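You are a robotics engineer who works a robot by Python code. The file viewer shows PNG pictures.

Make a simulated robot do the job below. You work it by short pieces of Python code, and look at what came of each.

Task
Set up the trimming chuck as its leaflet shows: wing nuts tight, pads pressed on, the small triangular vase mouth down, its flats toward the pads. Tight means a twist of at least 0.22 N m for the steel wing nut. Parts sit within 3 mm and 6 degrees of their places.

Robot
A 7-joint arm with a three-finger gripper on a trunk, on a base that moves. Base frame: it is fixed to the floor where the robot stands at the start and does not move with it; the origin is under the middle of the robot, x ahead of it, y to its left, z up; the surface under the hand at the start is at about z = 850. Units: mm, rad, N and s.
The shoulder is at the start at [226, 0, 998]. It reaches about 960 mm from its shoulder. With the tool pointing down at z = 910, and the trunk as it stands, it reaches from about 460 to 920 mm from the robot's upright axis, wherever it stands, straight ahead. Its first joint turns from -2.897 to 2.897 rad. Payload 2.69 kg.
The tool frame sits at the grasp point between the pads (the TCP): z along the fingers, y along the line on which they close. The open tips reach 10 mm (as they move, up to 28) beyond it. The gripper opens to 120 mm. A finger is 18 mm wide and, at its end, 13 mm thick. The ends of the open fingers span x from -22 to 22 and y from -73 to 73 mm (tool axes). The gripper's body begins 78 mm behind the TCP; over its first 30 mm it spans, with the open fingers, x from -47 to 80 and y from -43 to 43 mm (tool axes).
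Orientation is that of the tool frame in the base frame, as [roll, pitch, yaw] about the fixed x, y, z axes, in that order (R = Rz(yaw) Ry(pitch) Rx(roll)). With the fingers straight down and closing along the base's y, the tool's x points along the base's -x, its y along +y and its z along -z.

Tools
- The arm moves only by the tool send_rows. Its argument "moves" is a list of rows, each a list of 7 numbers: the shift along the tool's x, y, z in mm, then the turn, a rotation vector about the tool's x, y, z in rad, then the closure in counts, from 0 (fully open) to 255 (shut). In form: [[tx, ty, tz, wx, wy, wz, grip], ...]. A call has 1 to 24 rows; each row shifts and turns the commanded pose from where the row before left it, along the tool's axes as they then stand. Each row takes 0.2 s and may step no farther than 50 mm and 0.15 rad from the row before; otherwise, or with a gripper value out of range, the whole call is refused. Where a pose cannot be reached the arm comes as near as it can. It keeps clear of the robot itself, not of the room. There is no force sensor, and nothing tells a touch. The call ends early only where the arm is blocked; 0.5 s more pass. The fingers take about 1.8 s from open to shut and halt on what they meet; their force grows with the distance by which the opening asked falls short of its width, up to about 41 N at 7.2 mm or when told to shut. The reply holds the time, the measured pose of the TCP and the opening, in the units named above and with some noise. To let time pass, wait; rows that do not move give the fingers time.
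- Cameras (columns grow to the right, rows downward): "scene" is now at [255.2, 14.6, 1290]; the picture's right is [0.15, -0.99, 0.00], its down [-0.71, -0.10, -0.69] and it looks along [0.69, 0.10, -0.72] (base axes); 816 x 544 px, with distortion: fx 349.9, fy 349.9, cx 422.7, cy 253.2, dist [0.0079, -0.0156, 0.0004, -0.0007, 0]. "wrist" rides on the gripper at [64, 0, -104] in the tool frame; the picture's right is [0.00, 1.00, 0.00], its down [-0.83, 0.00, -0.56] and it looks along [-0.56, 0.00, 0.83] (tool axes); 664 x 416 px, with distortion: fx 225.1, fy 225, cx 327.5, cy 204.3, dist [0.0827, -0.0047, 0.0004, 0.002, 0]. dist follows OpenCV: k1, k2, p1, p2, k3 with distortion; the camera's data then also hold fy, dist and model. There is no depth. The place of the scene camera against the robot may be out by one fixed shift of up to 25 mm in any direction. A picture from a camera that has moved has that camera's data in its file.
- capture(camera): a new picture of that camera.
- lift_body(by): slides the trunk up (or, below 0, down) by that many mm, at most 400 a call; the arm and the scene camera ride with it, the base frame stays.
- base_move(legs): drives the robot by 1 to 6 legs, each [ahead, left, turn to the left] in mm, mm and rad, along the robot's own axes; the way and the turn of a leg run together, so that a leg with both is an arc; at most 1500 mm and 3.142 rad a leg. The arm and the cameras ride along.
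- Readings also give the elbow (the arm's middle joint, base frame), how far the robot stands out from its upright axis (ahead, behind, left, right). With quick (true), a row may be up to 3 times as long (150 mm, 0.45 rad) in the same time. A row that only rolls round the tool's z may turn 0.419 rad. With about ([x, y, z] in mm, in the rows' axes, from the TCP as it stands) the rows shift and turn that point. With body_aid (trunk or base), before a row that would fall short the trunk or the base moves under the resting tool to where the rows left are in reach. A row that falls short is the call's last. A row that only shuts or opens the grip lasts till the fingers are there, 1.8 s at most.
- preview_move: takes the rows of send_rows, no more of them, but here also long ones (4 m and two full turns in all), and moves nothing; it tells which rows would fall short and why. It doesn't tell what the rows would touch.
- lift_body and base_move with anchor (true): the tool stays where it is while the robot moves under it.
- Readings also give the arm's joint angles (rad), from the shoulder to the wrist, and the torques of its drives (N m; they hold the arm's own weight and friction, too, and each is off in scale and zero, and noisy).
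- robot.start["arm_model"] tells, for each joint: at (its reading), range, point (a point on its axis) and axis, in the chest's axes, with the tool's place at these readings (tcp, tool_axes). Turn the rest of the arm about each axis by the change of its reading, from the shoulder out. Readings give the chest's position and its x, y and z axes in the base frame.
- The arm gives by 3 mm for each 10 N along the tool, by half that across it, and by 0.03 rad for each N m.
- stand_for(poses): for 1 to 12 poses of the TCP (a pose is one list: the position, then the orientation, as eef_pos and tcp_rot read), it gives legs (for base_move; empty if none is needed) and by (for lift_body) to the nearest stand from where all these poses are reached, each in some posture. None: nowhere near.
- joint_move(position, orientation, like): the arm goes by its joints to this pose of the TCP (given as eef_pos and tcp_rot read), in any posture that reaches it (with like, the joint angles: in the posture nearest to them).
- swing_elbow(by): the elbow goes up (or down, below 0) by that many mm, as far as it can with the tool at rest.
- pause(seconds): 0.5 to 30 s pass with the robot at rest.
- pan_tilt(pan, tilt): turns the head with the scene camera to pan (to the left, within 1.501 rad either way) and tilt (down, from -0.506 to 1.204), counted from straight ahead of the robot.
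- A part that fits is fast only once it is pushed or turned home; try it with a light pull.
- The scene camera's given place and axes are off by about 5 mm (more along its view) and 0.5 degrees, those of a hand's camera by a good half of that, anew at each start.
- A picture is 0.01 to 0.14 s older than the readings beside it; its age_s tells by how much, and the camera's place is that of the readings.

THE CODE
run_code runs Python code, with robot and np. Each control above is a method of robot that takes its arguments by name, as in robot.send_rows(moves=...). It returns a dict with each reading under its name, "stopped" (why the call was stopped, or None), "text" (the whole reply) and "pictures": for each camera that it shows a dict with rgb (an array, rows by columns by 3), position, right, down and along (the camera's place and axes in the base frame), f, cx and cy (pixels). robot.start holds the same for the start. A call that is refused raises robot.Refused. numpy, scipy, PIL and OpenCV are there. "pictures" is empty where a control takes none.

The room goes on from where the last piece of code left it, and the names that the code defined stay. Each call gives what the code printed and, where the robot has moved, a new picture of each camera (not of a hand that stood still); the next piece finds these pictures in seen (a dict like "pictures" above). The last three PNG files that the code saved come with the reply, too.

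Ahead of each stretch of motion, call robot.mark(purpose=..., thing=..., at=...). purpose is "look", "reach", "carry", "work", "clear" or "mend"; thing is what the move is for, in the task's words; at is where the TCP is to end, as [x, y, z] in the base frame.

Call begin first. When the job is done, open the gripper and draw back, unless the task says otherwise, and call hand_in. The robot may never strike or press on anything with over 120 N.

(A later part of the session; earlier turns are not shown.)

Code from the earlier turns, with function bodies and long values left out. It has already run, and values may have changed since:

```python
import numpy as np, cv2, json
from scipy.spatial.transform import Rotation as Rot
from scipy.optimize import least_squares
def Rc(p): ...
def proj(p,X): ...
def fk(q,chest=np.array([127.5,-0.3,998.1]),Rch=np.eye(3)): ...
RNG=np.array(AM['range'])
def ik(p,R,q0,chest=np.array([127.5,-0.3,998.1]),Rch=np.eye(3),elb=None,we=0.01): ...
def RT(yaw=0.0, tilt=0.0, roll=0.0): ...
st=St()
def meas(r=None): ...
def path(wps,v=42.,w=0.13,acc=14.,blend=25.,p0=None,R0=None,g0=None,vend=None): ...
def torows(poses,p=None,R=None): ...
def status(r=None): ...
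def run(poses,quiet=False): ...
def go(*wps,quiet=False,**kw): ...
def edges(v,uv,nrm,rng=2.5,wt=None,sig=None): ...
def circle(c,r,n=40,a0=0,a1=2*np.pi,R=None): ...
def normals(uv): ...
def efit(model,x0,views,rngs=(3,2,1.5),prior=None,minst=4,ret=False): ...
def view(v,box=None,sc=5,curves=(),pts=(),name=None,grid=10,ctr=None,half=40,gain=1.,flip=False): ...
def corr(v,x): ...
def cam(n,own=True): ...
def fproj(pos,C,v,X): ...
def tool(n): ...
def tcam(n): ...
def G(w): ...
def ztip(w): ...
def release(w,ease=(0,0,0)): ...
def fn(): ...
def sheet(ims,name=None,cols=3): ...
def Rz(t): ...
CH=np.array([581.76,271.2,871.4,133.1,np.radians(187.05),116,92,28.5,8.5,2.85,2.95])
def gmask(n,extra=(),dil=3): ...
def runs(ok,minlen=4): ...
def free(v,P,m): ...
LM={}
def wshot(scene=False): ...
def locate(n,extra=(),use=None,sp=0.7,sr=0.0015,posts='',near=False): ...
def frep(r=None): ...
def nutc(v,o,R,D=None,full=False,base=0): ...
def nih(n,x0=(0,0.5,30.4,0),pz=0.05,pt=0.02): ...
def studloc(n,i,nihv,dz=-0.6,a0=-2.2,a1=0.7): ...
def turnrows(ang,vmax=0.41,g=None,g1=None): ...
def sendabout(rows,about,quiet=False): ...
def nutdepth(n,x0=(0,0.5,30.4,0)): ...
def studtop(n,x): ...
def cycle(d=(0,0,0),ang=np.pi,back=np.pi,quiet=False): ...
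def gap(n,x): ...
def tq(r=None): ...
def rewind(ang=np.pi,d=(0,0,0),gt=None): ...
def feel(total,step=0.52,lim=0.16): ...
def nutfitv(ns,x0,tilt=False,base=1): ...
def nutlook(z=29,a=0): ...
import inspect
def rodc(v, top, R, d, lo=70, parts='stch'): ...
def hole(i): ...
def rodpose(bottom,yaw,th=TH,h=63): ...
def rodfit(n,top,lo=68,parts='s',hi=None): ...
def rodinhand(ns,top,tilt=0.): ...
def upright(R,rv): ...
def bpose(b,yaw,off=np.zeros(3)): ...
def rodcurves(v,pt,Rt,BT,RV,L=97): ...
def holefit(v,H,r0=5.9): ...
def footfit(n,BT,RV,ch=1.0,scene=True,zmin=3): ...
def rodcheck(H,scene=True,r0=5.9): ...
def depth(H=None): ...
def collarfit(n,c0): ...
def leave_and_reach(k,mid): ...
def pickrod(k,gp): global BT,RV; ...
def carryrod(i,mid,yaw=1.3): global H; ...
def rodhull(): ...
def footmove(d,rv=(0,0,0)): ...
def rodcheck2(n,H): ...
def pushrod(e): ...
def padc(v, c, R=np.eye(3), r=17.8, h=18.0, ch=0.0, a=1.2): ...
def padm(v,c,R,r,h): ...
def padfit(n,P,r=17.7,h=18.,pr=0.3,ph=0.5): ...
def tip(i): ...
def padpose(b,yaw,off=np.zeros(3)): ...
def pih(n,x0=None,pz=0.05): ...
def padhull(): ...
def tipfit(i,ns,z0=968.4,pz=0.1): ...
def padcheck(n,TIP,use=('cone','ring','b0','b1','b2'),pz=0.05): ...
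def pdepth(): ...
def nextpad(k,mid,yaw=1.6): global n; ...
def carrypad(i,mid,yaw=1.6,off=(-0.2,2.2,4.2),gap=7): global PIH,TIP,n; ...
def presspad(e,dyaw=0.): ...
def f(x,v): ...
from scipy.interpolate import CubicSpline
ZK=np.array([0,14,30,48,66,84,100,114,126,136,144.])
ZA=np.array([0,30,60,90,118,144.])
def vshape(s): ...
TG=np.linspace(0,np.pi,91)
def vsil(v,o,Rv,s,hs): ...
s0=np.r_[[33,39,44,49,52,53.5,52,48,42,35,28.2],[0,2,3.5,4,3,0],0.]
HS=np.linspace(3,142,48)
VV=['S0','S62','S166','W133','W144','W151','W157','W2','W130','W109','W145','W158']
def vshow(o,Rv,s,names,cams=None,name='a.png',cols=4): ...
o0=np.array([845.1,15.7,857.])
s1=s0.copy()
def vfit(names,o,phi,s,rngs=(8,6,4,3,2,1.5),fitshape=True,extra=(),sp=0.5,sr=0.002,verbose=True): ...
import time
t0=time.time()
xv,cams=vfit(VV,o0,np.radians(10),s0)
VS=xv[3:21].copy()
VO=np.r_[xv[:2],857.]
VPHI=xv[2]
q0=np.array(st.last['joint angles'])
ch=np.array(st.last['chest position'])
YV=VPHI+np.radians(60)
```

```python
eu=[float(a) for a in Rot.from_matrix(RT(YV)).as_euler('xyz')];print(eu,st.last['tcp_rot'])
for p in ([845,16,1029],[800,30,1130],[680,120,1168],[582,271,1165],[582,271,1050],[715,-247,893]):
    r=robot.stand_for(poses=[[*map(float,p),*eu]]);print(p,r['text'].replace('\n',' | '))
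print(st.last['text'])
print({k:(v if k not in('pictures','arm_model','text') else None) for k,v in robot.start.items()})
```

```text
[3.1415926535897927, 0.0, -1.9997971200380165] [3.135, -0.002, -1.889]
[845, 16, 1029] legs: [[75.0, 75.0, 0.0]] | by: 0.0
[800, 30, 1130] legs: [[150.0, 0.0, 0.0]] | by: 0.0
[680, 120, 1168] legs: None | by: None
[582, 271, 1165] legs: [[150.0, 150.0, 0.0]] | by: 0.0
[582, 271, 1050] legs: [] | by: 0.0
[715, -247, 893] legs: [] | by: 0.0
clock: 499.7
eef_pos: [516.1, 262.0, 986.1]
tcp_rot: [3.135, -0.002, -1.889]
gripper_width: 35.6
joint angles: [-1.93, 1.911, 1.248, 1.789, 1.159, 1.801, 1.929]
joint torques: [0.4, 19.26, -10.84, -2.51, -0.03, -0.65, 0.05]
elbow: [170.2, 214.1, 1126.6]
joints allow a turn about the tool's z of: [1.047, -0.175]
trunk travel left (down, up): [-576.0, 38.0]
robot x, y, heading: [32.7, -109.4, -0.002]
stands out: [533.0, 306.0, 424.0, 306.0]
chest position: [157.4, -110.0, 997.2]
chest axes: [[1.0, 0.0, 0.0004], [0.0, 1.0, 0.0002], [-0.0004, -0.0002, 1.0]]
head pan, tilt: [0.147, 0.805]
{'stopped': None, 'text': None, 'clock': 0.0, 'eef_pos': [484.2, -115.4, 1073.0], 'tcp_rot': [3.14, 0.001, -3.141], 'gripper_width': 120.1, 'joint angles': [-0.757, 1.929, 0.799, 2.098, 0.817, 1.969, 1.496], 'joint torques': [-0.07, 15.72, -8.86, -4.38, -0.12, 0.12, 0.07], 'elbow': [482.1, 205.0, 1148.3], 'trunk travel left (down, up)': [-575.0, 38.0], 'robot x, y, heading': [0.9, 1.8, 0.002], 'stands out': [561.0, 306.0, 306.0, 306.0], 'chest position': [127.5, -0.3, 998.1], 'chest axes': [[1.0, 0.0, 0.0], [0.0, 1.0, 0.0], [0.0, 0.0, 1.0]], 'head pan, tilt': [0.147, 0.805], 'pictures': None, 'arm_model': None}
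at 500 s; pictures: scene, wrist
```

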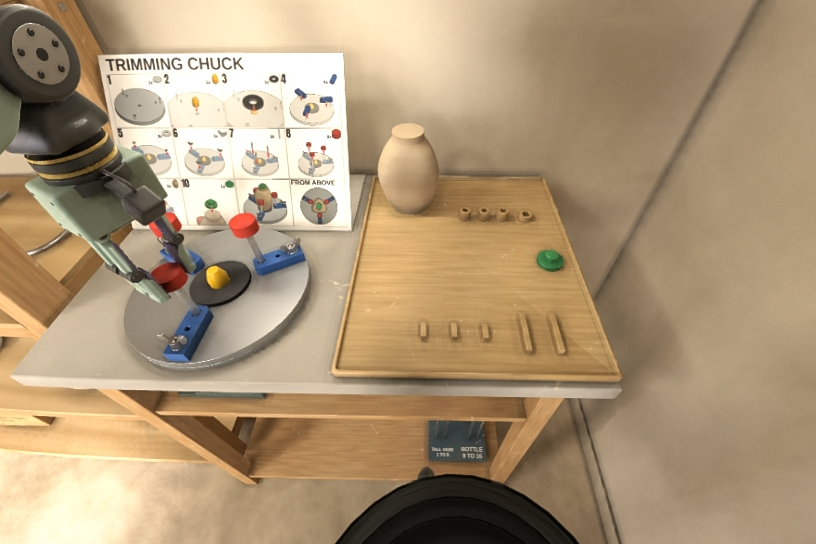

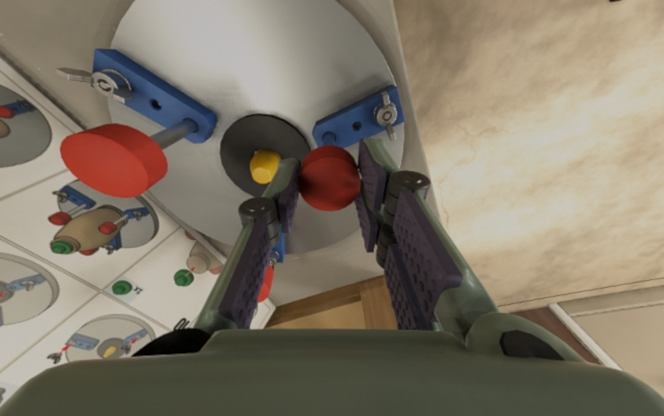

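```python
def ikm(p,R,q0,chest):
    def f(q):
        t,Rt,pts,_=fk(q,chest)
        m=np.maximum(0,0.45-np.minimum(q-RNG[:,0],RNG[:,1]-q))
        return np.r_[t-p,300*Rot.from_matrix(Rt@R.T).as_rotvec(),0.02*(q-q0),3*m]
    o=least_squares(f,np.clip(q0,RNG[:,0]+1e-3,RNG[:,1]-1e-3),bounds=(RNG[:,0],RNG[:,1]));t,Rt,pts,_=fk(o.x,chest)
    return o.x,np.linalg.norm(t-p),np.linalg.norm(Rot.from_matrix(Rt@R.T).as_rotvec()),pts[3]
def vpose(mouth,yaw,th,up=1.8):
    R=RT(yaw,th);return np.array(mouth,float)+[0,0,144+up]-R@np.array([0,0.15,28.2]),R
for up in (0,36):
  for yaw in (YV,YV-np.radians(30),YV-np.radians(60)):
    for thd in (0,10,20):
        q=q0.copy();row=[]
        for m in ([845,16,857],[780,30,950],[670,130,982],[582,271,982],[582,271,878]):
            p,R=vpose(m,yaw,np.radians(thd));q,e1,e2,el=ikm(p,R,q,ch+[0,0,up]);mg=np.minimum(q-RNG[:,0],RNG[:,1]-q);row.append('%5.2f(j%d)%s'%(mg.min(),mg.argmin()+1,'!' if e1>1 or e2>0.005 else ' '))
        print(up,round(yaw,2),thd,' '.join(row))
```

```text
0 1.14 0  0.14(j6)   0.00(j6)   0.00(j2)!  0.00(j2)!  0.13(j6) 
0 1.14 10  0.16(j6)   0.03(j6)   0.00(j2)   0.02(j2)   0.18(j2) 
0 1.14 20  0.16(j2)   0.02(j2)   0.00(j2)   0.06(j2)   0.21(j2) 
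0 0.62 0  0.14(j6)   0.00(j6)   0.00(j2)!  0.00(j2)!  0.12(j6) 
0 0.62 10  0.20(j2)   0.07(j2)   0.04(j2)   0.06(j6)   0.21(j2) 
0 0.62 20  0.24(j2)   0.11(j2)   0.09(j2)   0.14(j2)   0.30(j2) 
0 0.09 0  0.12(j6)   0.00(j6)   0.00(j2)!  0.00(j6)!  0.00(j6)!
0 0.09 10  0.24(j6)   0.11(j6)   0.04(j6)   0.00(j6)!  0.00(j6)!
0 0.09 20  0.32(j2)   0.18(j2)   0.16(j6)   0.00(j6)!  0.00(j7) 
36 1.14 0  0.20(j6)   0.06(j6)   0.02(j6)   0.02(j6)   0.18(j6) 
36 1.14 10  0.21(j6)   0.08(j6)   0.05(j2)   0.08(j2)   0.23(j2) 
36 1.14 20  0.20(j2)   0.07(j2)   0.05(j2)   0.11(j2)   0.26(j2) 
36 0.62 0  0.20(j6)   0.06(j6)   0.02(j6)   0.00(j6)   0.17(j6) 
36 0.62 10  0.25(j2)   0.12(j2)   0.09(j2)   0.12(j6)   0.27(j2) 
36 0.62 20  0.29(j2)   0.16(j2)   0.14(j2)   0.19(j2)   0.35(j2) 
36 0.09 0  0.18(j6)   0.05(j6)   0.00(j6)   0.00(j7)!  0.00(j6)!
36 0.09 10  0.29(j2)   0.16(j2)   0.10(j6)   0.00(j7)!  0.00(j7) 
36 0.09 20  0.37(j2)   0.24(j2)   0.22(j6)   0.00(j6)!  0.00(j7)
at 500 s; pictures: none, as the robot has not moved
```

```python
YV=VPHI+np.radians(30);THV=np.radians(17)
for dz in (0,-35):
    P=[(st.p+[0,0,40],st.R,G(50))]+[(vpose(np.array(m)+[0,0,dz],YV,THV)[0]-[0,0,4],RT(YV,THV),G(70)) for m in ([720,100,900],[845,16,900],[845,16,857],[845,16,900],[780,30,950],[670,130,984],[582,271,984],[582,271,878])]
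    print(dz,robot.preview_move(moves=torows(P))['text'])
# clearance of the finger tips to the vase's shoulder
Rr,Aa,k6=vshape(VS)
def shoulder_h(x,y,phi):
    rho=np.hypot(x,y);th=np.arctan2(y,x)-phi;hs=np.linspace(100,144,441);r=Rr(hs)+Aa(hs)*np.cos(3*th)
    return np.interp(-rho,-r,hs)
for up in (1.8,2.5):
    p,R=vpose([0,0,0],YV,THV,up);zt=ztip(56)+0.9;o=[]
    for xt,yt in [(9,-28.2),(4.5,-28.2),(0,-28.2),(9,-35),(4.25,28.1),(10,28.1),(15,28.1),(22.5,28.1),(22.5,35)]:
        Q=p+R@np.array([xt,yt,zt]);o.append(round(Q[2]-shoulder_h(Q[0],Q[1],VPHI),1))
    print(up,o)
```

```text
0 would fall short: row 7, 8 (row 7: the arm would meet the robot's body; short by 8.0 mm and 0.0 rad; another posture of the arm reaches the last pose; with body_aid the robot looks for a place from which the rows are in reach)
-35 every row is in reach
1.8 [np.float64(1.2), np.float64(1.3), np.float64(2.1), np.float64(11.2), np.float64(1.1), np.float64(0.6), np.float64(1.2), np.float64(4.5), np.float64(12.0)]
2.5 [np.float64(1.9), np.float64(2.0), np.float64(2.8), np.float64(11.9), np.float64(1.8), np.float64(1.3), np.float64(1.9), np.float64(5.2), np.float64(12.7)]
at 500 s; pictures: scene, wrist
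```

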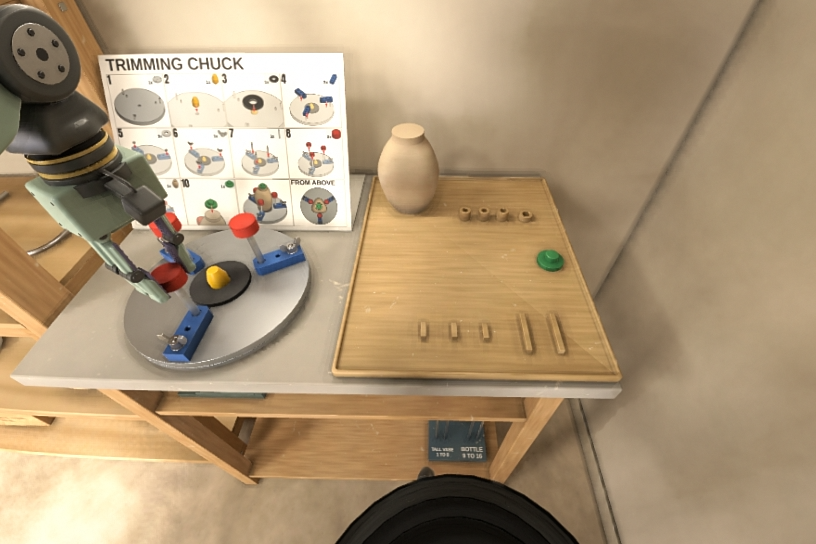

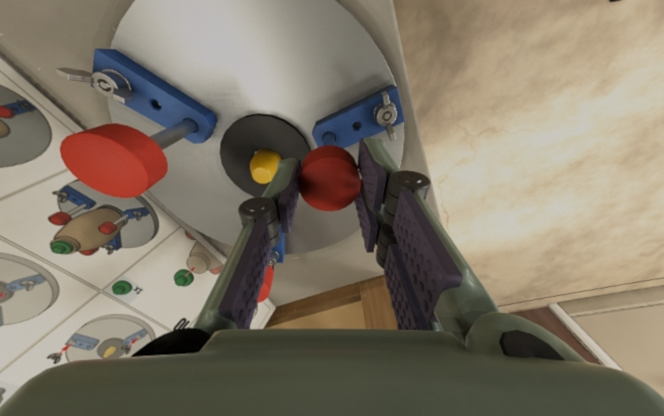

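```python
for yaw,thd in [(0.62,17),(0.62,12),(0.8,17),(0.8,12),(0.62,22),(0.5,17)]:
    o=[]
    for dz in (-35,-20,-5,10):
        th=np.radians(thd)
        P=[(st.p+[0,0,40],st.R,G(50))]+[(vpose(np.array(m)+[0,0,dz],yaw,th)[0]-[0,0,4],RT(yaw,th),G(70)) for m in ([720,100,900],[845,16,900],[845,16,857],[845,16,900],[780,30,950],[670,130,984],[582,271,984],[582,271,878])]
        t=robot.preview_move(moves=torows(P))['text'];o.append('ok' if t.startswith('every') else t[18:75])
    print(yaw,thd,o)
```

```text
0.62 17 ['ok', 'ok', "row 8 (row 8: the arm would meet the robot's body; short ", "row 7, 8, 9 (row 7: the arm would meet the robot's body; "]
0.62 12 ['ok', "row 7, 8 (row 7: the arm would meet the robot's body; sho", "row 7, 8, 9 (row 7: the arm would meet the robot's body; ", "row 7, 8, 9 (row 7: the arm would meet the robot's body; "]
0.8 17 ['ok', "row 8 (row 8: the arm would meet the robot's body; short ", "row 7, 8, 9 (row 7: the arm would meet the robot's body; ", "row 7, 8, 9 (row 7: the arm would meet the robot's body; "]
0.8 12 ["row 8 (row 8: the arm would meet the robot's body; short ", "row 7, 8, 9 (row 7: the arm would meet the robot's body; ", "row 7, 8, 9 (row 7: the arm would meet the robot's body; ", "row 7, 8, 9 (row 7: the arm would meet the robot's body; "]
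0.62 22 ['ok', 'ok', 'ok', 'ok']
0.5 17 ['ok', 'ok', 'ok', "row 7, 8 (row 7: the arm would meet the robot's body; sho"]
at 500 s; pictures: scene, wrist
```

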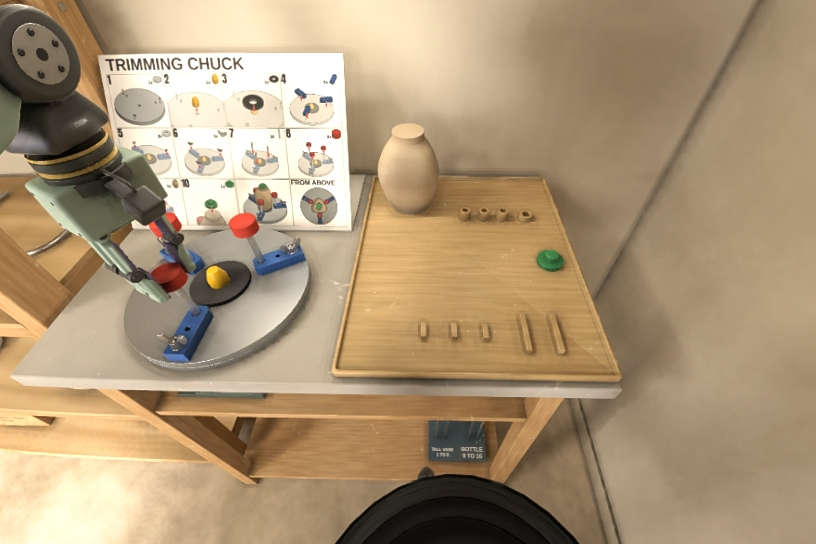

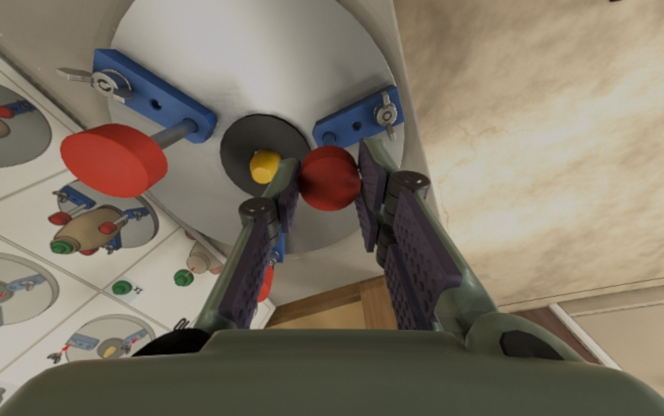

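```python
YV=0.55;THV=np.radians(18)
robot.mark(purpose='clear',thing='red pad',at=[float(v) for v in st.p+[0,0,40]])
ps,p=release(50,(0,0,1.5));run(ps,quiet=True)
pa,Ra=meas(st.last);ca=np.array(st.last['chest position'])
r=robot.lift_body(by=35);st.last=r;pb,Rb=meas(r);print(pb-pa,np.array(r['chest position'])-ca,r['stopped'],r['trunk travel left (down, up)'])
st.p=st.p+[0,0,r['chest position'][2]-ca[2]];status()
pg,Rg=vpose(VO,YV,THV,2.3);hov=pg+[0,0,34]-np.array([-0.8,1.0,4.0])
robot.mark(purpose='reach',thing='vase',at=[float(v) for v in pg])
wps=[([560,240,1050],RT(1.15,0.05),G(54)),([720,90,1092],RT(0.72,0.24),G(72)),(hov+[-12,2,16],Rg,G(74)),(hov,Rg,G(74),20)]
ps=path(wps,blend=40);print(len(ps));t=robot.preview_move(moves=torows(ps)[:24])['text'];print(t)
if t.startswith('every') and not r['stopped']:
    run(ps);frep();n=wshot(scene=True)
    vshow(VO,Rz(VPHI),VS,[n,'S'+n[1:]],cols=2)
```

```text
[ 0.9 -1.4 35. ] [ 1.2 -0.4 35.6] None [-611.0, 3.0]
t 501.5 pos [ 517.4  261.6 1020.2] err [0.538 1.795 3.4  ] roterr [ 0.004 -0.002  0.004] w 50.6 stop None
  q [-1.937, 1.916, 1.25, 1.792, 1.155, 1.785, 1.932] tau [0.05, 21.56, -12.98, -3.23, -0.19, 0.21, 0.15] chest z 1032.6
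13
every row is in reach
t 504.7 pos [ 838.2   12.4 1061.4] err [-0.159  2.027  1.28 ] roterr [-0.002  0.006 -0.001] w 74.4 stop None
  q [-0.969, 1.984, 1.346, 1.459, 1.454, 1.684, 2.054] tau [-0.7, 24.56, -13.16, -2.65, 0.65, -0.26, 0.08] chest z 1033.3
F(u,v,z) [ 0.1 -0.2  0.2] [-0.53 -0.34 -0.25 -0.13 -0.08 -0.02 -0.02]
W185 tool [ 838.36   12.69 1061.93] tool-cmd [-0.    2.32  1.81] [-2.3  6.4 -1.1] | read-tool [-0.2 -0.3 -0.5]
at 505 s; pictures: scene, wrist, a.png
```

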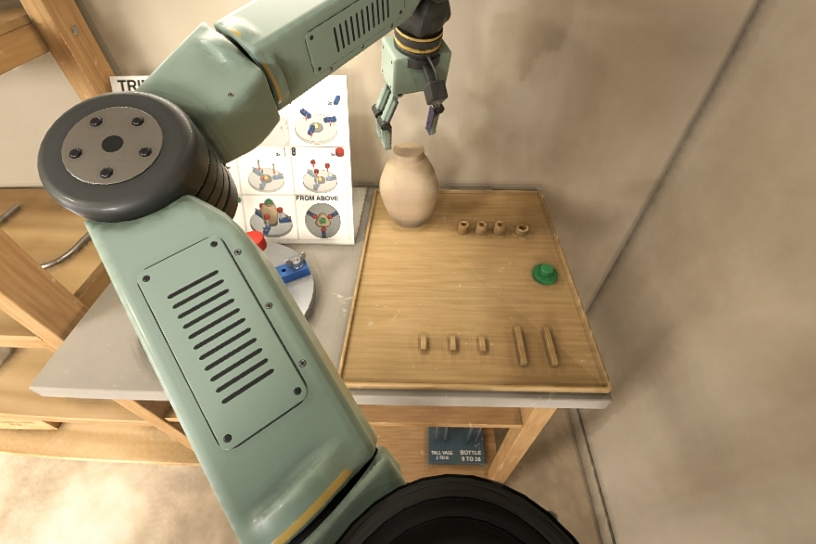

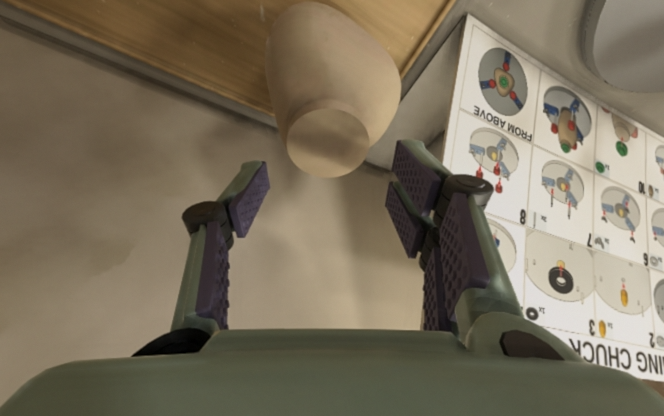

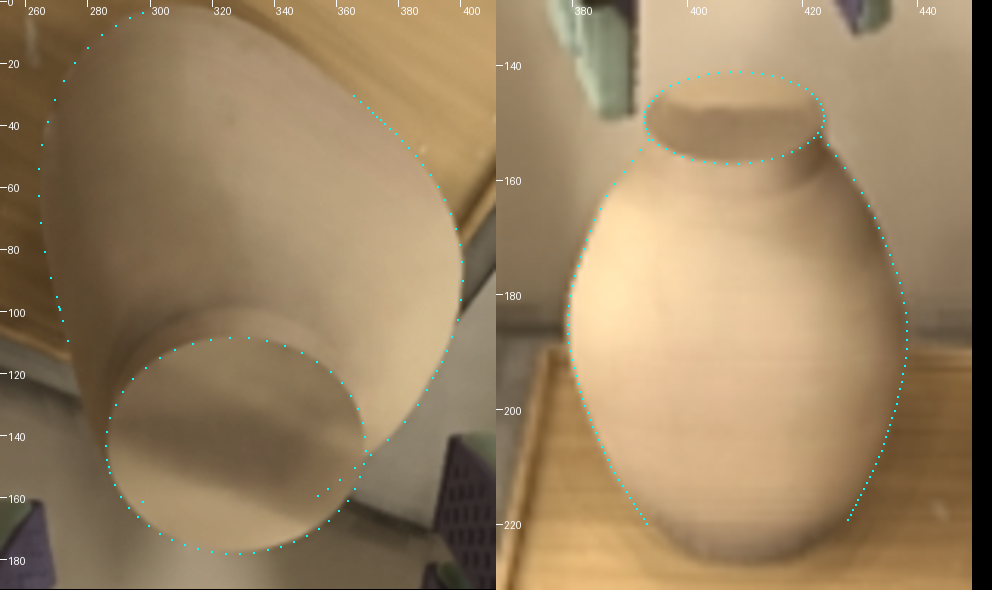

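```python
def footc(n,c0,pz=0.3):
    v=cam(n);m=gmask(n);P=circle(c0,28.2,72);ok=free(v,P,m);rs=runs(ok,4)
    f=lambda x,v:[(circle(x[:3],28.2,72)[s_],None) for s_ in rs]
    x,rms=efit(f,c0,[v],(3,2,1.5),prior=[3,3,pz],minst=1.5);pt,Rt=tool(n);print('foot',x.round(2),round(rms,2),'in tool',(Rt.T@(x-pt)).round(2));return x,[c for c,_ in f(x,v)]
c,cs=footc(n,VO+[0,0,155.4],pz=3);c,cs=footc(n,VO+[0,0,155.4],pz=0.02)
pt,Rt=tool(n);d=vpose(c-[0,0,155.4],YV,THV,2.6)[0]-pt;print(d)
go((st.p+d+[0,0,-0.3],st.R,G(68)),v=16,acc=8);frep()
n=wshot(scene=True);c2,cs=footc(n,c,pz=3);c2,cs=footc(n,c,pz=0.02)
pt,Rt=tool(n);print('tip height over junction',(pt+Rt@[0,0,28.2])[2]-(c2[2]-11.4),'axis offset',(pt+Rt@[0,0.15,28.2]-c2)[:2])
vs=cam('S'+n[1:])
sheet([view(cam(n),(250,90,410,240),5,cs,grid=20),view(vs,ctr=c2,half=38,sc=10,curves=[circle(c2,28.2,60),circle(c2-[0,0,11.4],28.2,60)])],'a.png',2)
```

```text
foot [ 845.27   16.23 1011.11] 0.17 in tool [ 8.   -0.66 50.78]
foot [ 844.61   15.8  1012.38] 0.33 in tool [ 8.37 -0.67 49.33]
[ -1.102  -1.573 -31.529]
t 506.1 pos [ 835.     9.7 1031.1] err [-2.257  0.9    2.809] roterr [-0.001  0.004 -0.001] w 68.3 stop None
  q [-0.988, 1.946, 1.374, 1.527, 1.48, 1.644, 2.014] tau [0.22, 25.65, -12.86, -2.91, 0.58, -0.13, 0.08] chest z 1033.3
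F(u,v,z) [ 0.7  0.3 -0.7] [ 0.39  0.88  0.43 -0.55 -0.16  0.08 -0.02]
W186 tool [ 835.63   10.21 1031.53] tool-cmd [-1.62  1.41  3.24] [-0.9  5.4 -0.4] | read-tool [-0.6 -0.5 -0.4]
foot [ 844.74   15.75 1012.39] 0.23 in tool [-4.32 -0.07 21.48]
foot [ 844.74   15.75 1012.38] 0.23 in tool [-4.33 -0.07 21.49]
tip height over junction 3.6878500881474565 axis offset [-1.899 -0.886]
at 506 s; pictures: scene, wrist, a.png
```

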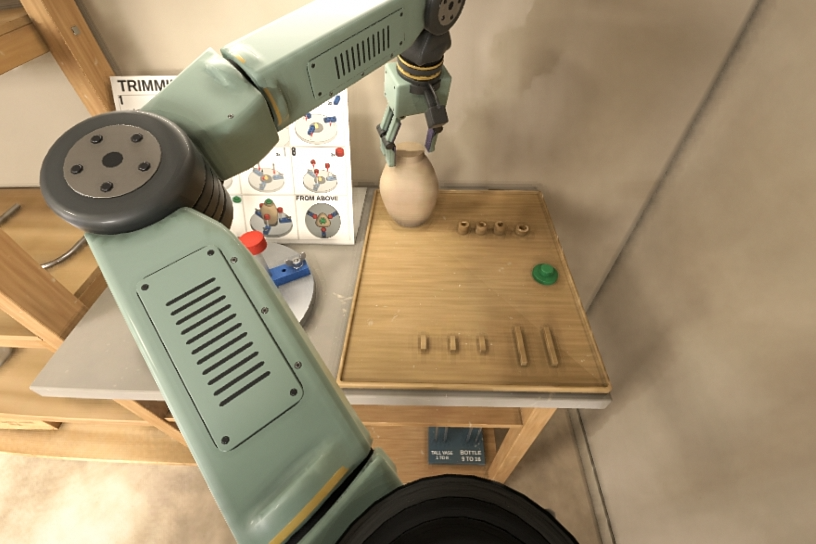

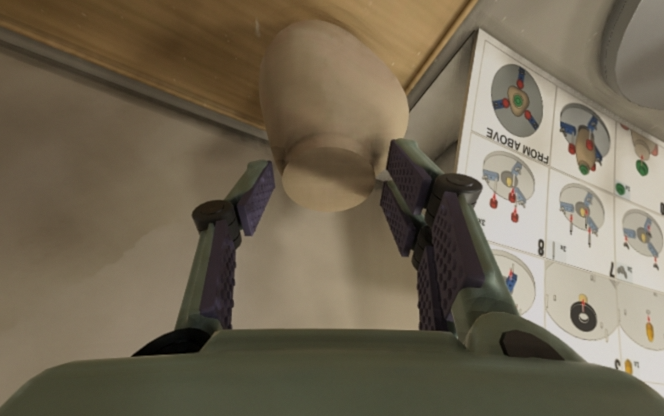

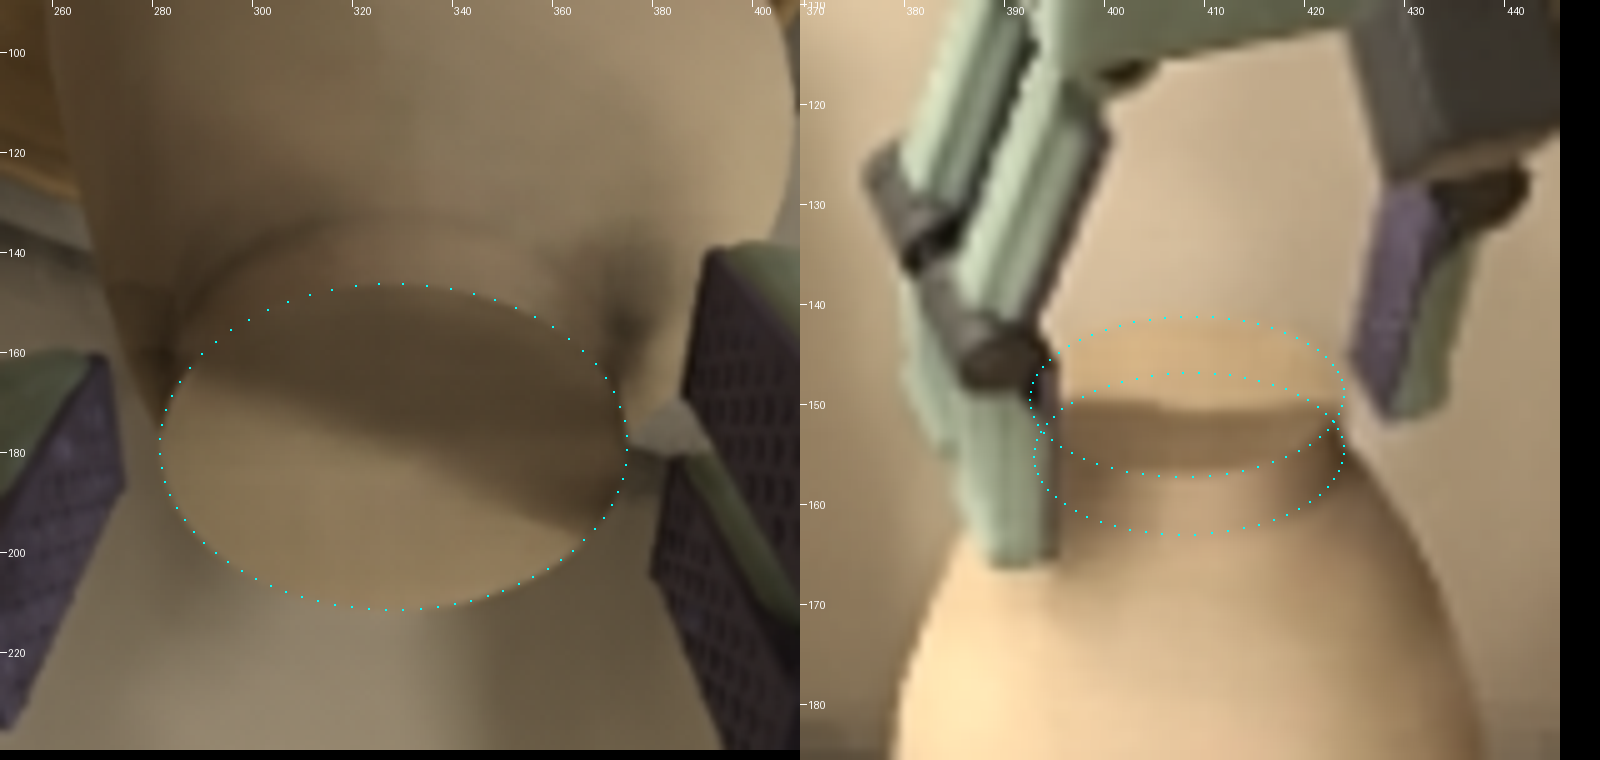

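```python
p=st.p+[2.7,1.3,-1.2]
run([(st.p+[1.6,0.8,-0.7],st.R.copy(),G(65)),(p,st.R.copy(),G(62)),(p,st.R.copy(),G(49))]);frep()
n=wshot(scene=True);c2,cs=footc(n,c2,pz=3)
pt,Rt=tool(n);print('tip height over junction',(pt+Rt@[0,0,28.2])[2]-(c2[2]-11.4),'axis offset',(pt+Rt@[0,0.15,28.2]-c2)[:2])
vs=cam('S'+n[1:])
sheet([view(cam(n),(250,90,410,240),5,cs,grid=20),view(vs,ctr=c2,half=38,sc=10,curves=[circle(c2,28.2,60),circle(c2-[0,0,11.4],28.2,60)])],'a.png',2)
vshow(VO,Rz(VPHI),VS,[n,'S'+n[1:]],cols=2,name='b.png')
```

```text
t 507.3 pos [ 838.7   11.7 1029.8] err [-1.257  1.6    2.709] roterr [0.002 0.    0.001] w 55.5 stop None
  q [-0.984, 1.944, 1.377, 1.522, 1.487, 1.639, 2.016] tau [-0.22, 25.06, -13.14, -2.68, 0.3, -0.34, 0.16] chest z 1033.3
F(u,v,z) [0.6 0.7 0.2] [-0.05  0.18  0.16 -0.35 -0.45 -0.12  0.06]
W187 tool [ 838.77   11.74 1030.33] tool-cmd [-1.19  1.64  3.24] [1.8 0.4 1.4] | read-tool [-0.1 -0.  -0.5]
foot [ 844.64   15.66 1012.41] 0.17 in tool [-1.16  0.23 19.23]
tip height over junction 2.5061568215227226 axis offset [1.46 0.82]
at 507 s; pictures: scene, wrist, a.png, b.png
```

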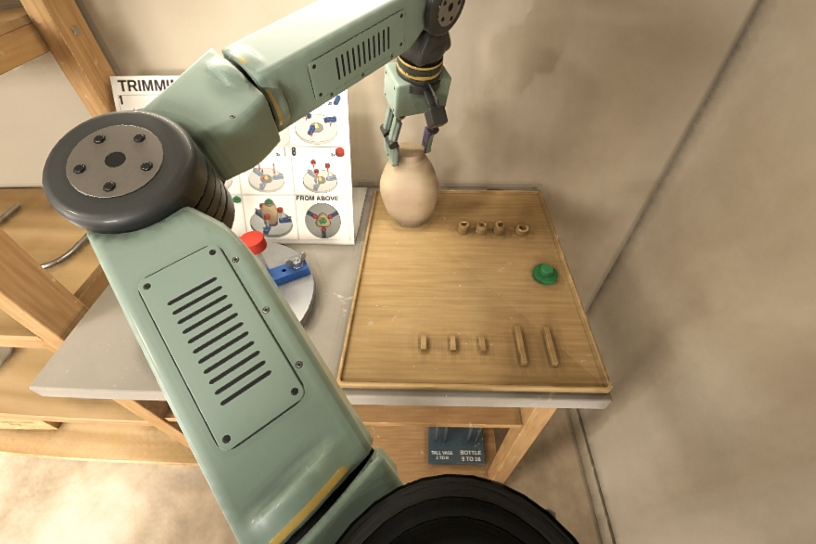

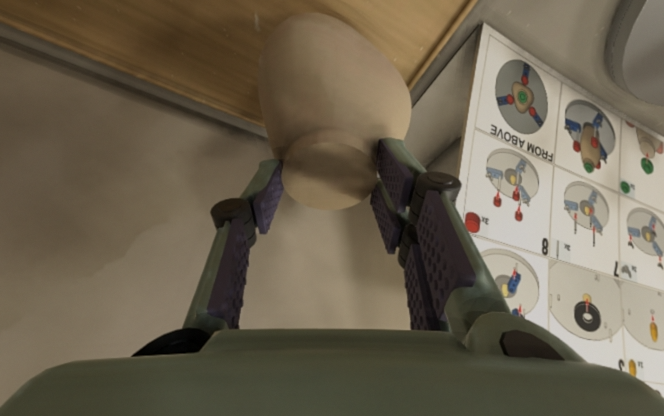

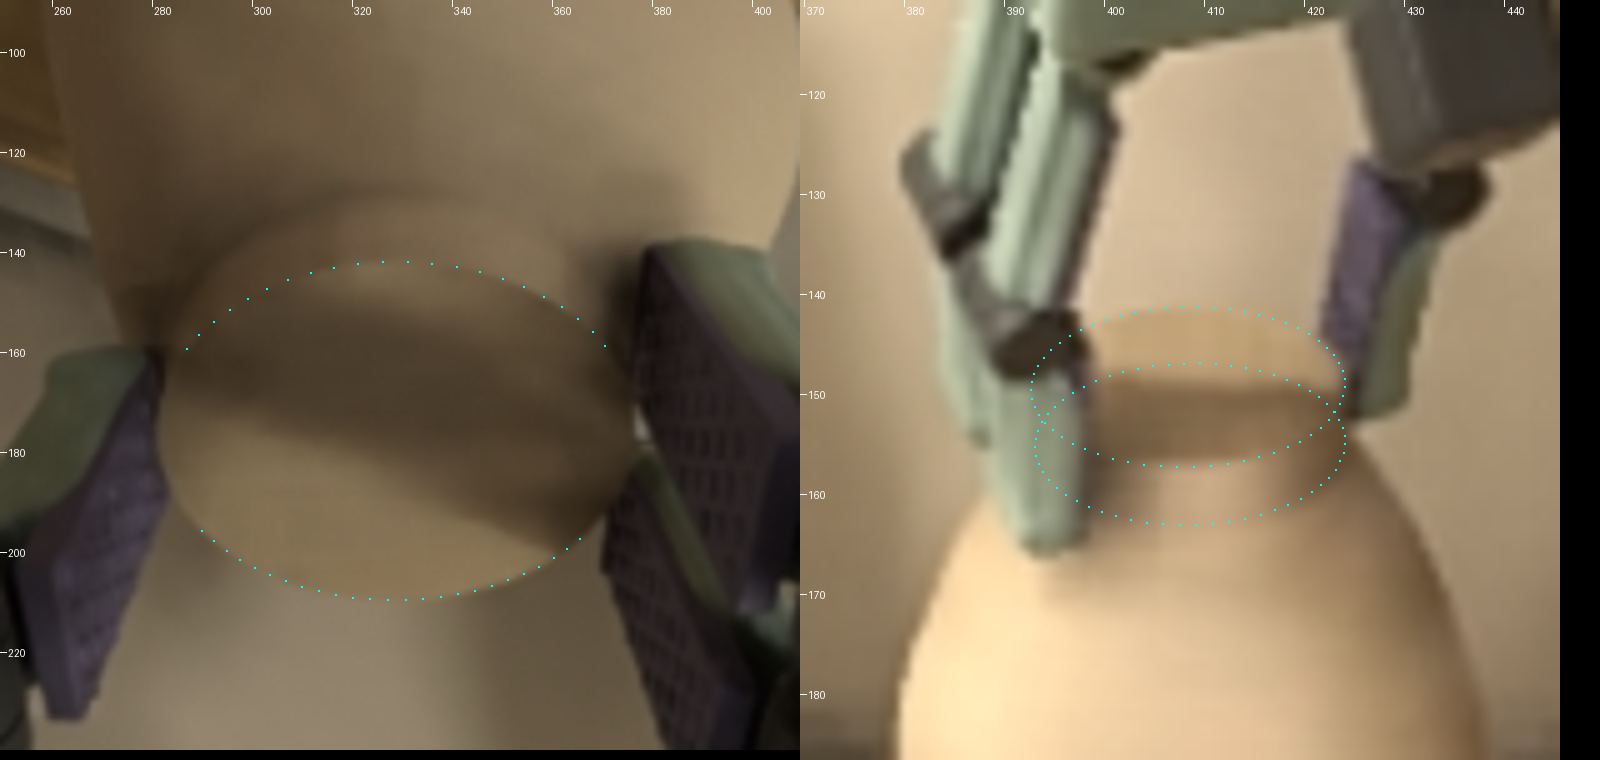

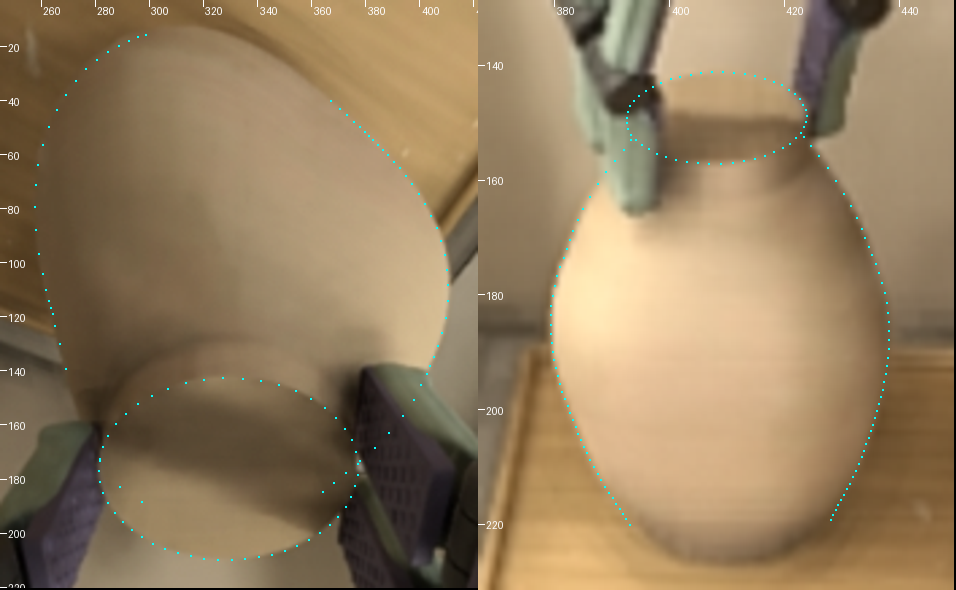

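```python
pt,Rt=tool(n);VT=Rt.T@(np.r_[c2[:2],857.]-pt);VR=Rt.T@Rz(VPHI)
def vfull(v,o,Rv,hs=HS):
    """outline incl. the mouth's near rim"""
    out=[(P,ok) for P,ok in vsil(v,o,Rv,VS,hs)];out.append((circle(o+Rv[:,2]*155.4,28.2,72,R=Rv),np.ones(72,bool)));return out
def vih(n,pri=(1,1,1,.03,.03,.03),show=True):
    t=tcam(n);m=gmask(n);top0=VT+VR[:,2]*155.4
    def g(x): R=VR@Rot.from_rotvec(x[3:]).as_matrix();return top0+VR@x[:3]-R[:,2]*155.4,R
    sel=[]
    for j,(P,ok) in enumerate(vfull(t,VT,VR)):
        ok=ok&free(t,P,m)
        if j<2:
            uv=proj(t,P);ft=cv2.convexHull(proj(t,circle(top0,31,30,R=VR)).astype(np.float32));ok&=np.array([cv2.pointPolygonTest(ft,(float(a),float(b)),False)<0 for a,b in uv])
        sel+=[(j,s_) for s_ in runs(ok,4)]
    def f(x,v):
        o,R=g(x);c=vfull(v,o,R);return [(c[j][0][s_],None) for j,s_ in sel]
    x,rms=efit(f,np.zeros(6),[t],(3,2,1.5),prior=list(pri),minst=1.5);o,R=g(x);print('vase in hand',x[:3].round(2),'deg',np.degrees(x[3:]).round(2),'mouth shift',(VR.T@(o-VT)).round(2),'rms',round(rms,2))
    return o,R,view(t,(235,0,435,225),4,[c for c,_ in f(x,t)],grid=20,gain=1.2)
o,R,im0=vih(n)
robot.mark(purpose='carry',thing='vase',at=[float(v) for v in vpose([*CH[:2],877.6],YV+0.029,THV)[0]])
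go((st.p+[0,0,27],st.R,st.g),v=9,acc=4);frep()
n=wshot(scene=True);o,R,im1=vih(n);sheet([im0,im1],'a.png',2)
```

```text
vase in hand [-0.23 -0.14  0.3 ] deg [-0.1   0.03  0.24] mouth shift [-0.31 -0.4   0.3 ] rms 0.29
t 508.8 pos [ 839.3   11.4 1056.4] err [-0.657  1.3    2.309] roterr [0.    0.004 0.002] w 55.5 stop None
  q [-0.967, 1.979, 1.354, 1.468, 1.461, 1.674, 2.047] tau [0.24, 28.17, -15.13, -3.33, 0.93, -0.23, 0.12] chest z 1033.3
F(u,v,z) [ 1.4  0.4 -6.7] [ 0.41  3.25 -2.16 -0.82  0.19  0.    0.02]
W188 tool [ 839.6    11.94 1056.71] tool-cmd [-0.36  1.84  2.62] [1.1 2.6 2.1] | read-tool [-0.3 -0.5 -0.3]
vase in hand [ 0.17 -0.07 -0.14] deg [ 0.28 -0.07  1.36] mouth shift [ 0.35  0.7  -0.14] rms 0.29
at 509 s; pictures: scene, wrist, a.png
```

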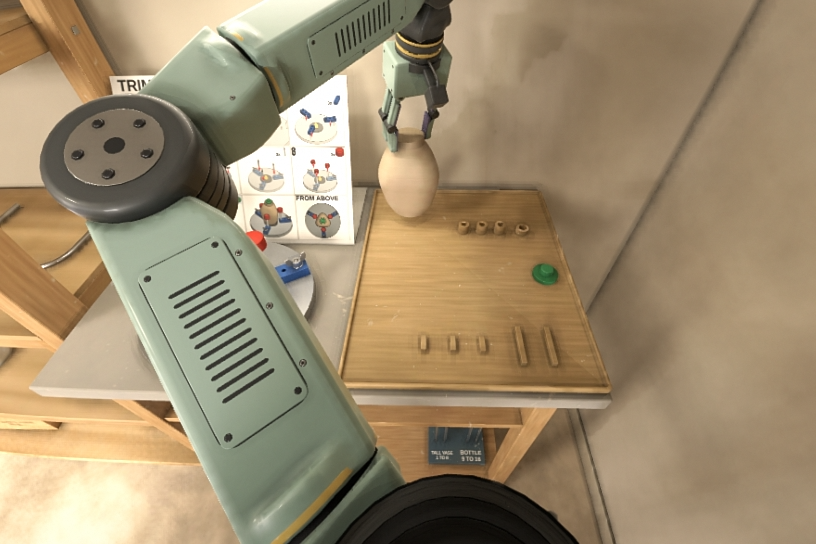

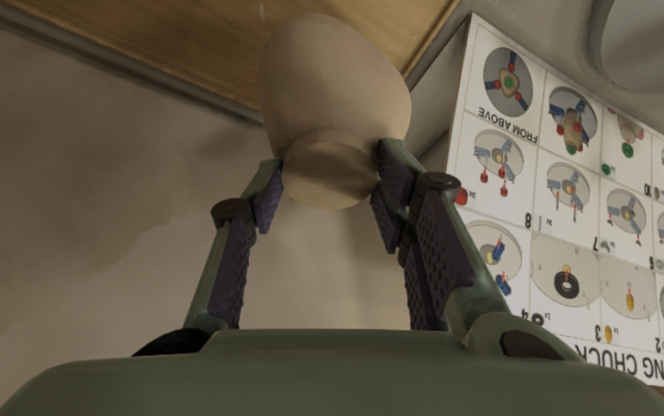

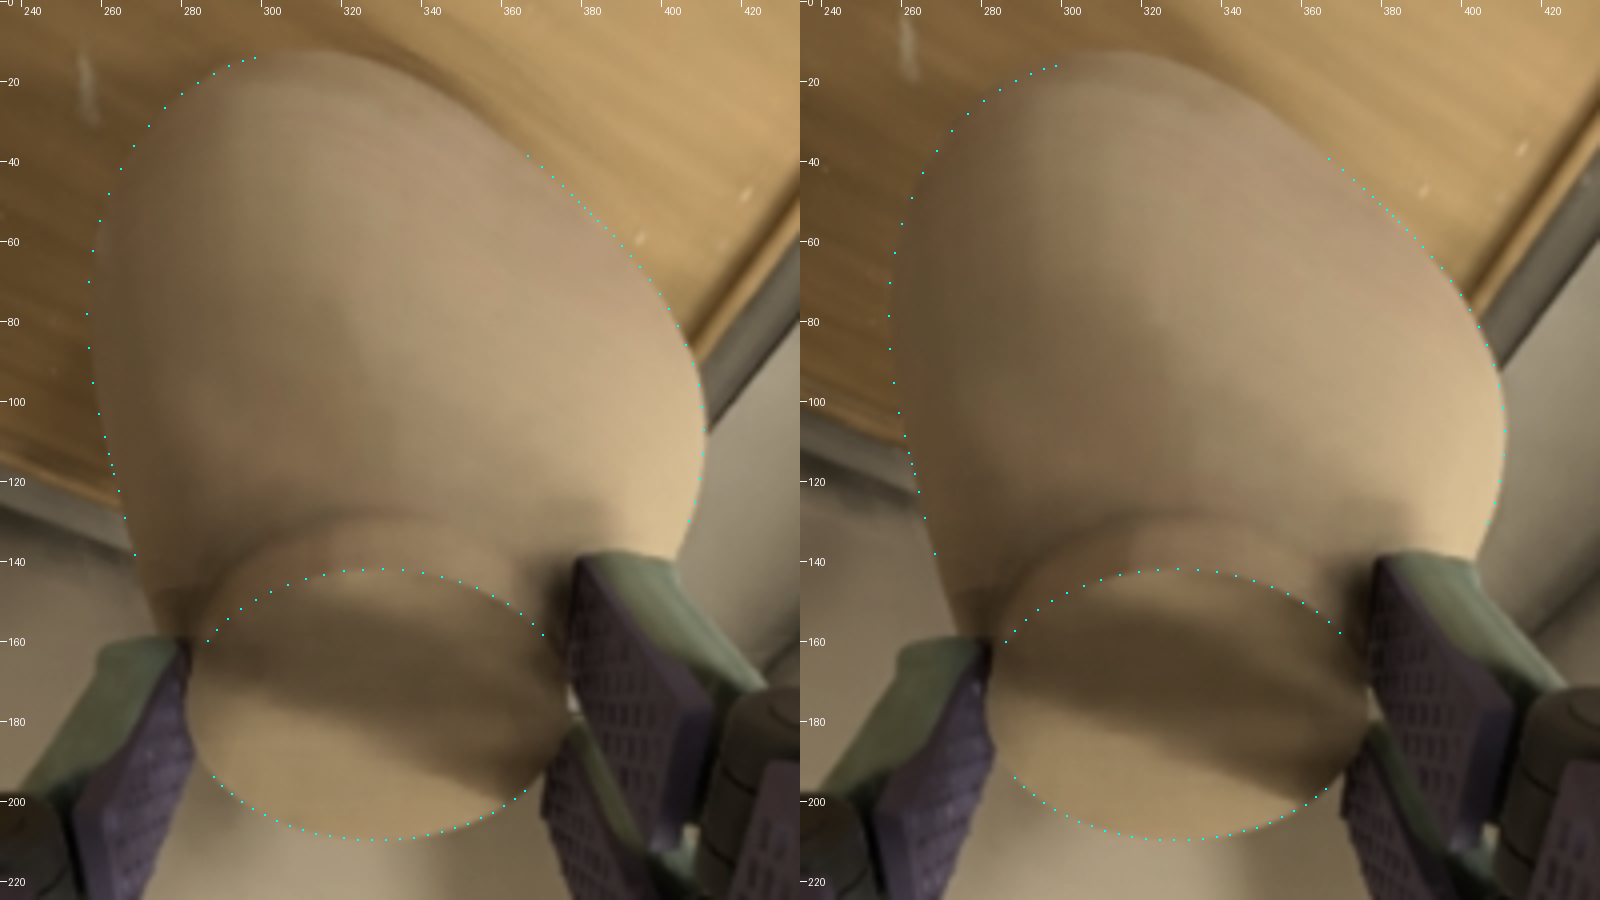

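```python
PHI_T=CH[4]-np.pi   # corners opposite the pads
def mpose(m,phi,off=np.array([-0.5,1.7,2.6])):
    R=Rz(phi)@VR.T;return np.array(m,float)-R@VT-off,R
print(np.degrees(PHI_T),mpose([845,16,883],VPHI)[0]-st.p)
cx,cy=CH[:2]
wps=[(mpose([838,16,930],VPHI)[0],st.R,st.g),(*mpose([765,40,978],VPHI+0.01),st.g),(*mpose([670,140,988],PHI_T),st.g),(*mpose([cx,cy,990],PHI_T),st.g),(*mpose([cx,cy,948],PHI_T),st.g,12)]
ps=path(wps,v=30,acc=7,blend=16);print(len(ps));t=robot.preview_move(moves=torows(ps)[:24])['text'];print(t)
for p_,R_,g_ in ps:
    m=p_+R_@VT+[-0.5,1.7,2.6];print(m.round(0),end=' ')
if len(ps)>24: print(robot.preview_move(moves=torows(ps[1::2]+ps[-1:]))['text'])
```

```text
7.050000000000019 [-0.331  0.279 -0.362]
22
every row is in reach
[845.  15. 889.] [843.  16. 900.] [840.  16. 918.] [827.  19. 937.] [804.  27. 952.] [781.  35. 968.] [759.  47. 978.] [739.  68. 981.] [719.  89. 983.] [699. 110. 985.] [679. 131. 987.] [661. 153. 988.] [645. 177. 989.] [629. 201. 989.] [613. 225. 989.] [598. 247. 990.] [587. 263. 989.] [583. 269. 984.] [582. 271. 975.] [582. 271. 963.] [582. 271. 953.] [582. 271. 948.]
at 509 s; pictures: scene, wrist
```

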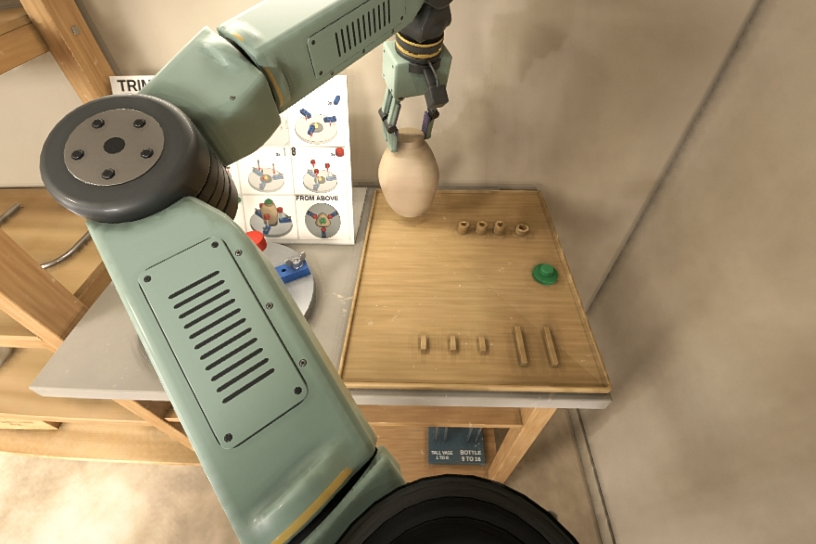

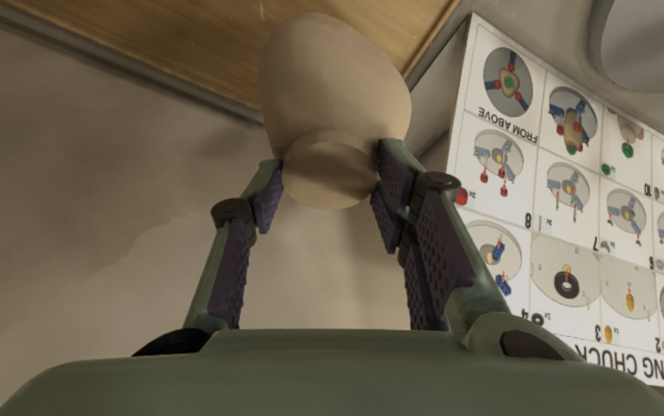

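```python
wps[-1]=(*mpose([cx,cy,966],PHI_T),st.g,8)
ps=path(wps,v=30,acc=7,blend=10);print(len(ps));run(ps);frep()
n=wshot(scene=True);o,R,im1=vih(n)
def vasehull(o,R):
    Rr,Aa,_=vshape(VS);th=np.linspace(0,2*np.pi,24,endpoint=False);P=[]
    for h in (0,30,60,84,110,130,144):
        r=Rr(h)+Aa(h)*np.cos(3*th)+2;P.append(np.c_[r*np.cos(th),r*np.sin(th),h+0*th])
    P.append(circle([0,0,156],30,24));return o+np.vstack(P)@R.T
def padlm(i): return lambda v:padm(v,hole(i)+[0,0,84.0],np.eye(3),17.8,17.95)
for i in range(3): LM['q%d'%i]=padlm(i)
cs=locate(n,[vasehull(o,R)],use=['b0','b1'],sp=1.0,sr=0.003)
pt,Rt=tool(n);m=pt+Rt@o;Rw=Rt@R;print('mouth',(m-[cx,cy,877.6]).round(2),'lean deg',np.degrees(Rw[:2,2]).round(2),'phi',np.degrees(np.arctan2(Rw[1,0],Rw[0,0])).round(2))
v=cam(n);vs=cam('S'+n[1:]);pc=[(c,1) for i in range(3) for c in LM['q%d'%i](v)]
sheet([view(v,(130,0,530,240),3,cs+pc,grid=50),view(vs,ctr=m+[0,0,30],half=(75,95),sc=4,curves=[P[ok] for P,ok in vfull(vs,m,Rw)]+[(c,1) for i in range(3) for c in LM['q%d'%i](vs)],grid=20)],'a.png',2)
```

```text
21
t 513.3 pos [ 576.6  267.9 1139.2] err [0.101 2.486 2.471] roterr [ 0.     0.005 -0.002] w 55.5 stop None
  q [-1.791, 1.89, 0.962, 1.66, 1.34, 1.859, 2.553] tau [0.55, 23.48, -13.8, -3.01, 0.62, -0.8, 0.14] chest z 1033.9
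F(u,v,z) [-0.3  0.4 -4.8] [ 0.72  1.78 -1.65 -0.84  0.16 -0.33  0.04]
W189 tool [ 576.44  268.18 1139.82] tool-cmd [-0.06  2.76  3.09] [ 0.2  3.9 -1.8] | read-tool [ 0.2 -0.3 -0.6]
vase in hand [-0.29 -0.17  0.38] deg [-0.1   0.06 -0.3 ] mouth shift [-0.45 -0.44  0.38] rms 0.27
locate W189 [-0.03 -0.69  0.71] [-0.8  0.1 -2.9] rms 0.29 tool shift [ 0.17  0.08 -0.91]
W189 tool [ 576.61  268.26 1138.91] tool-cmd [0.11 2.85 2.18] [-1.2  2.1  0.1] | read-tool [-0.  -0.4  0.3]
mouth [-0.14  0.45 88.34] lean deg [0.16 0.17] phi 6.76
at 513 s; pictures: scene, wrist, a.png
```

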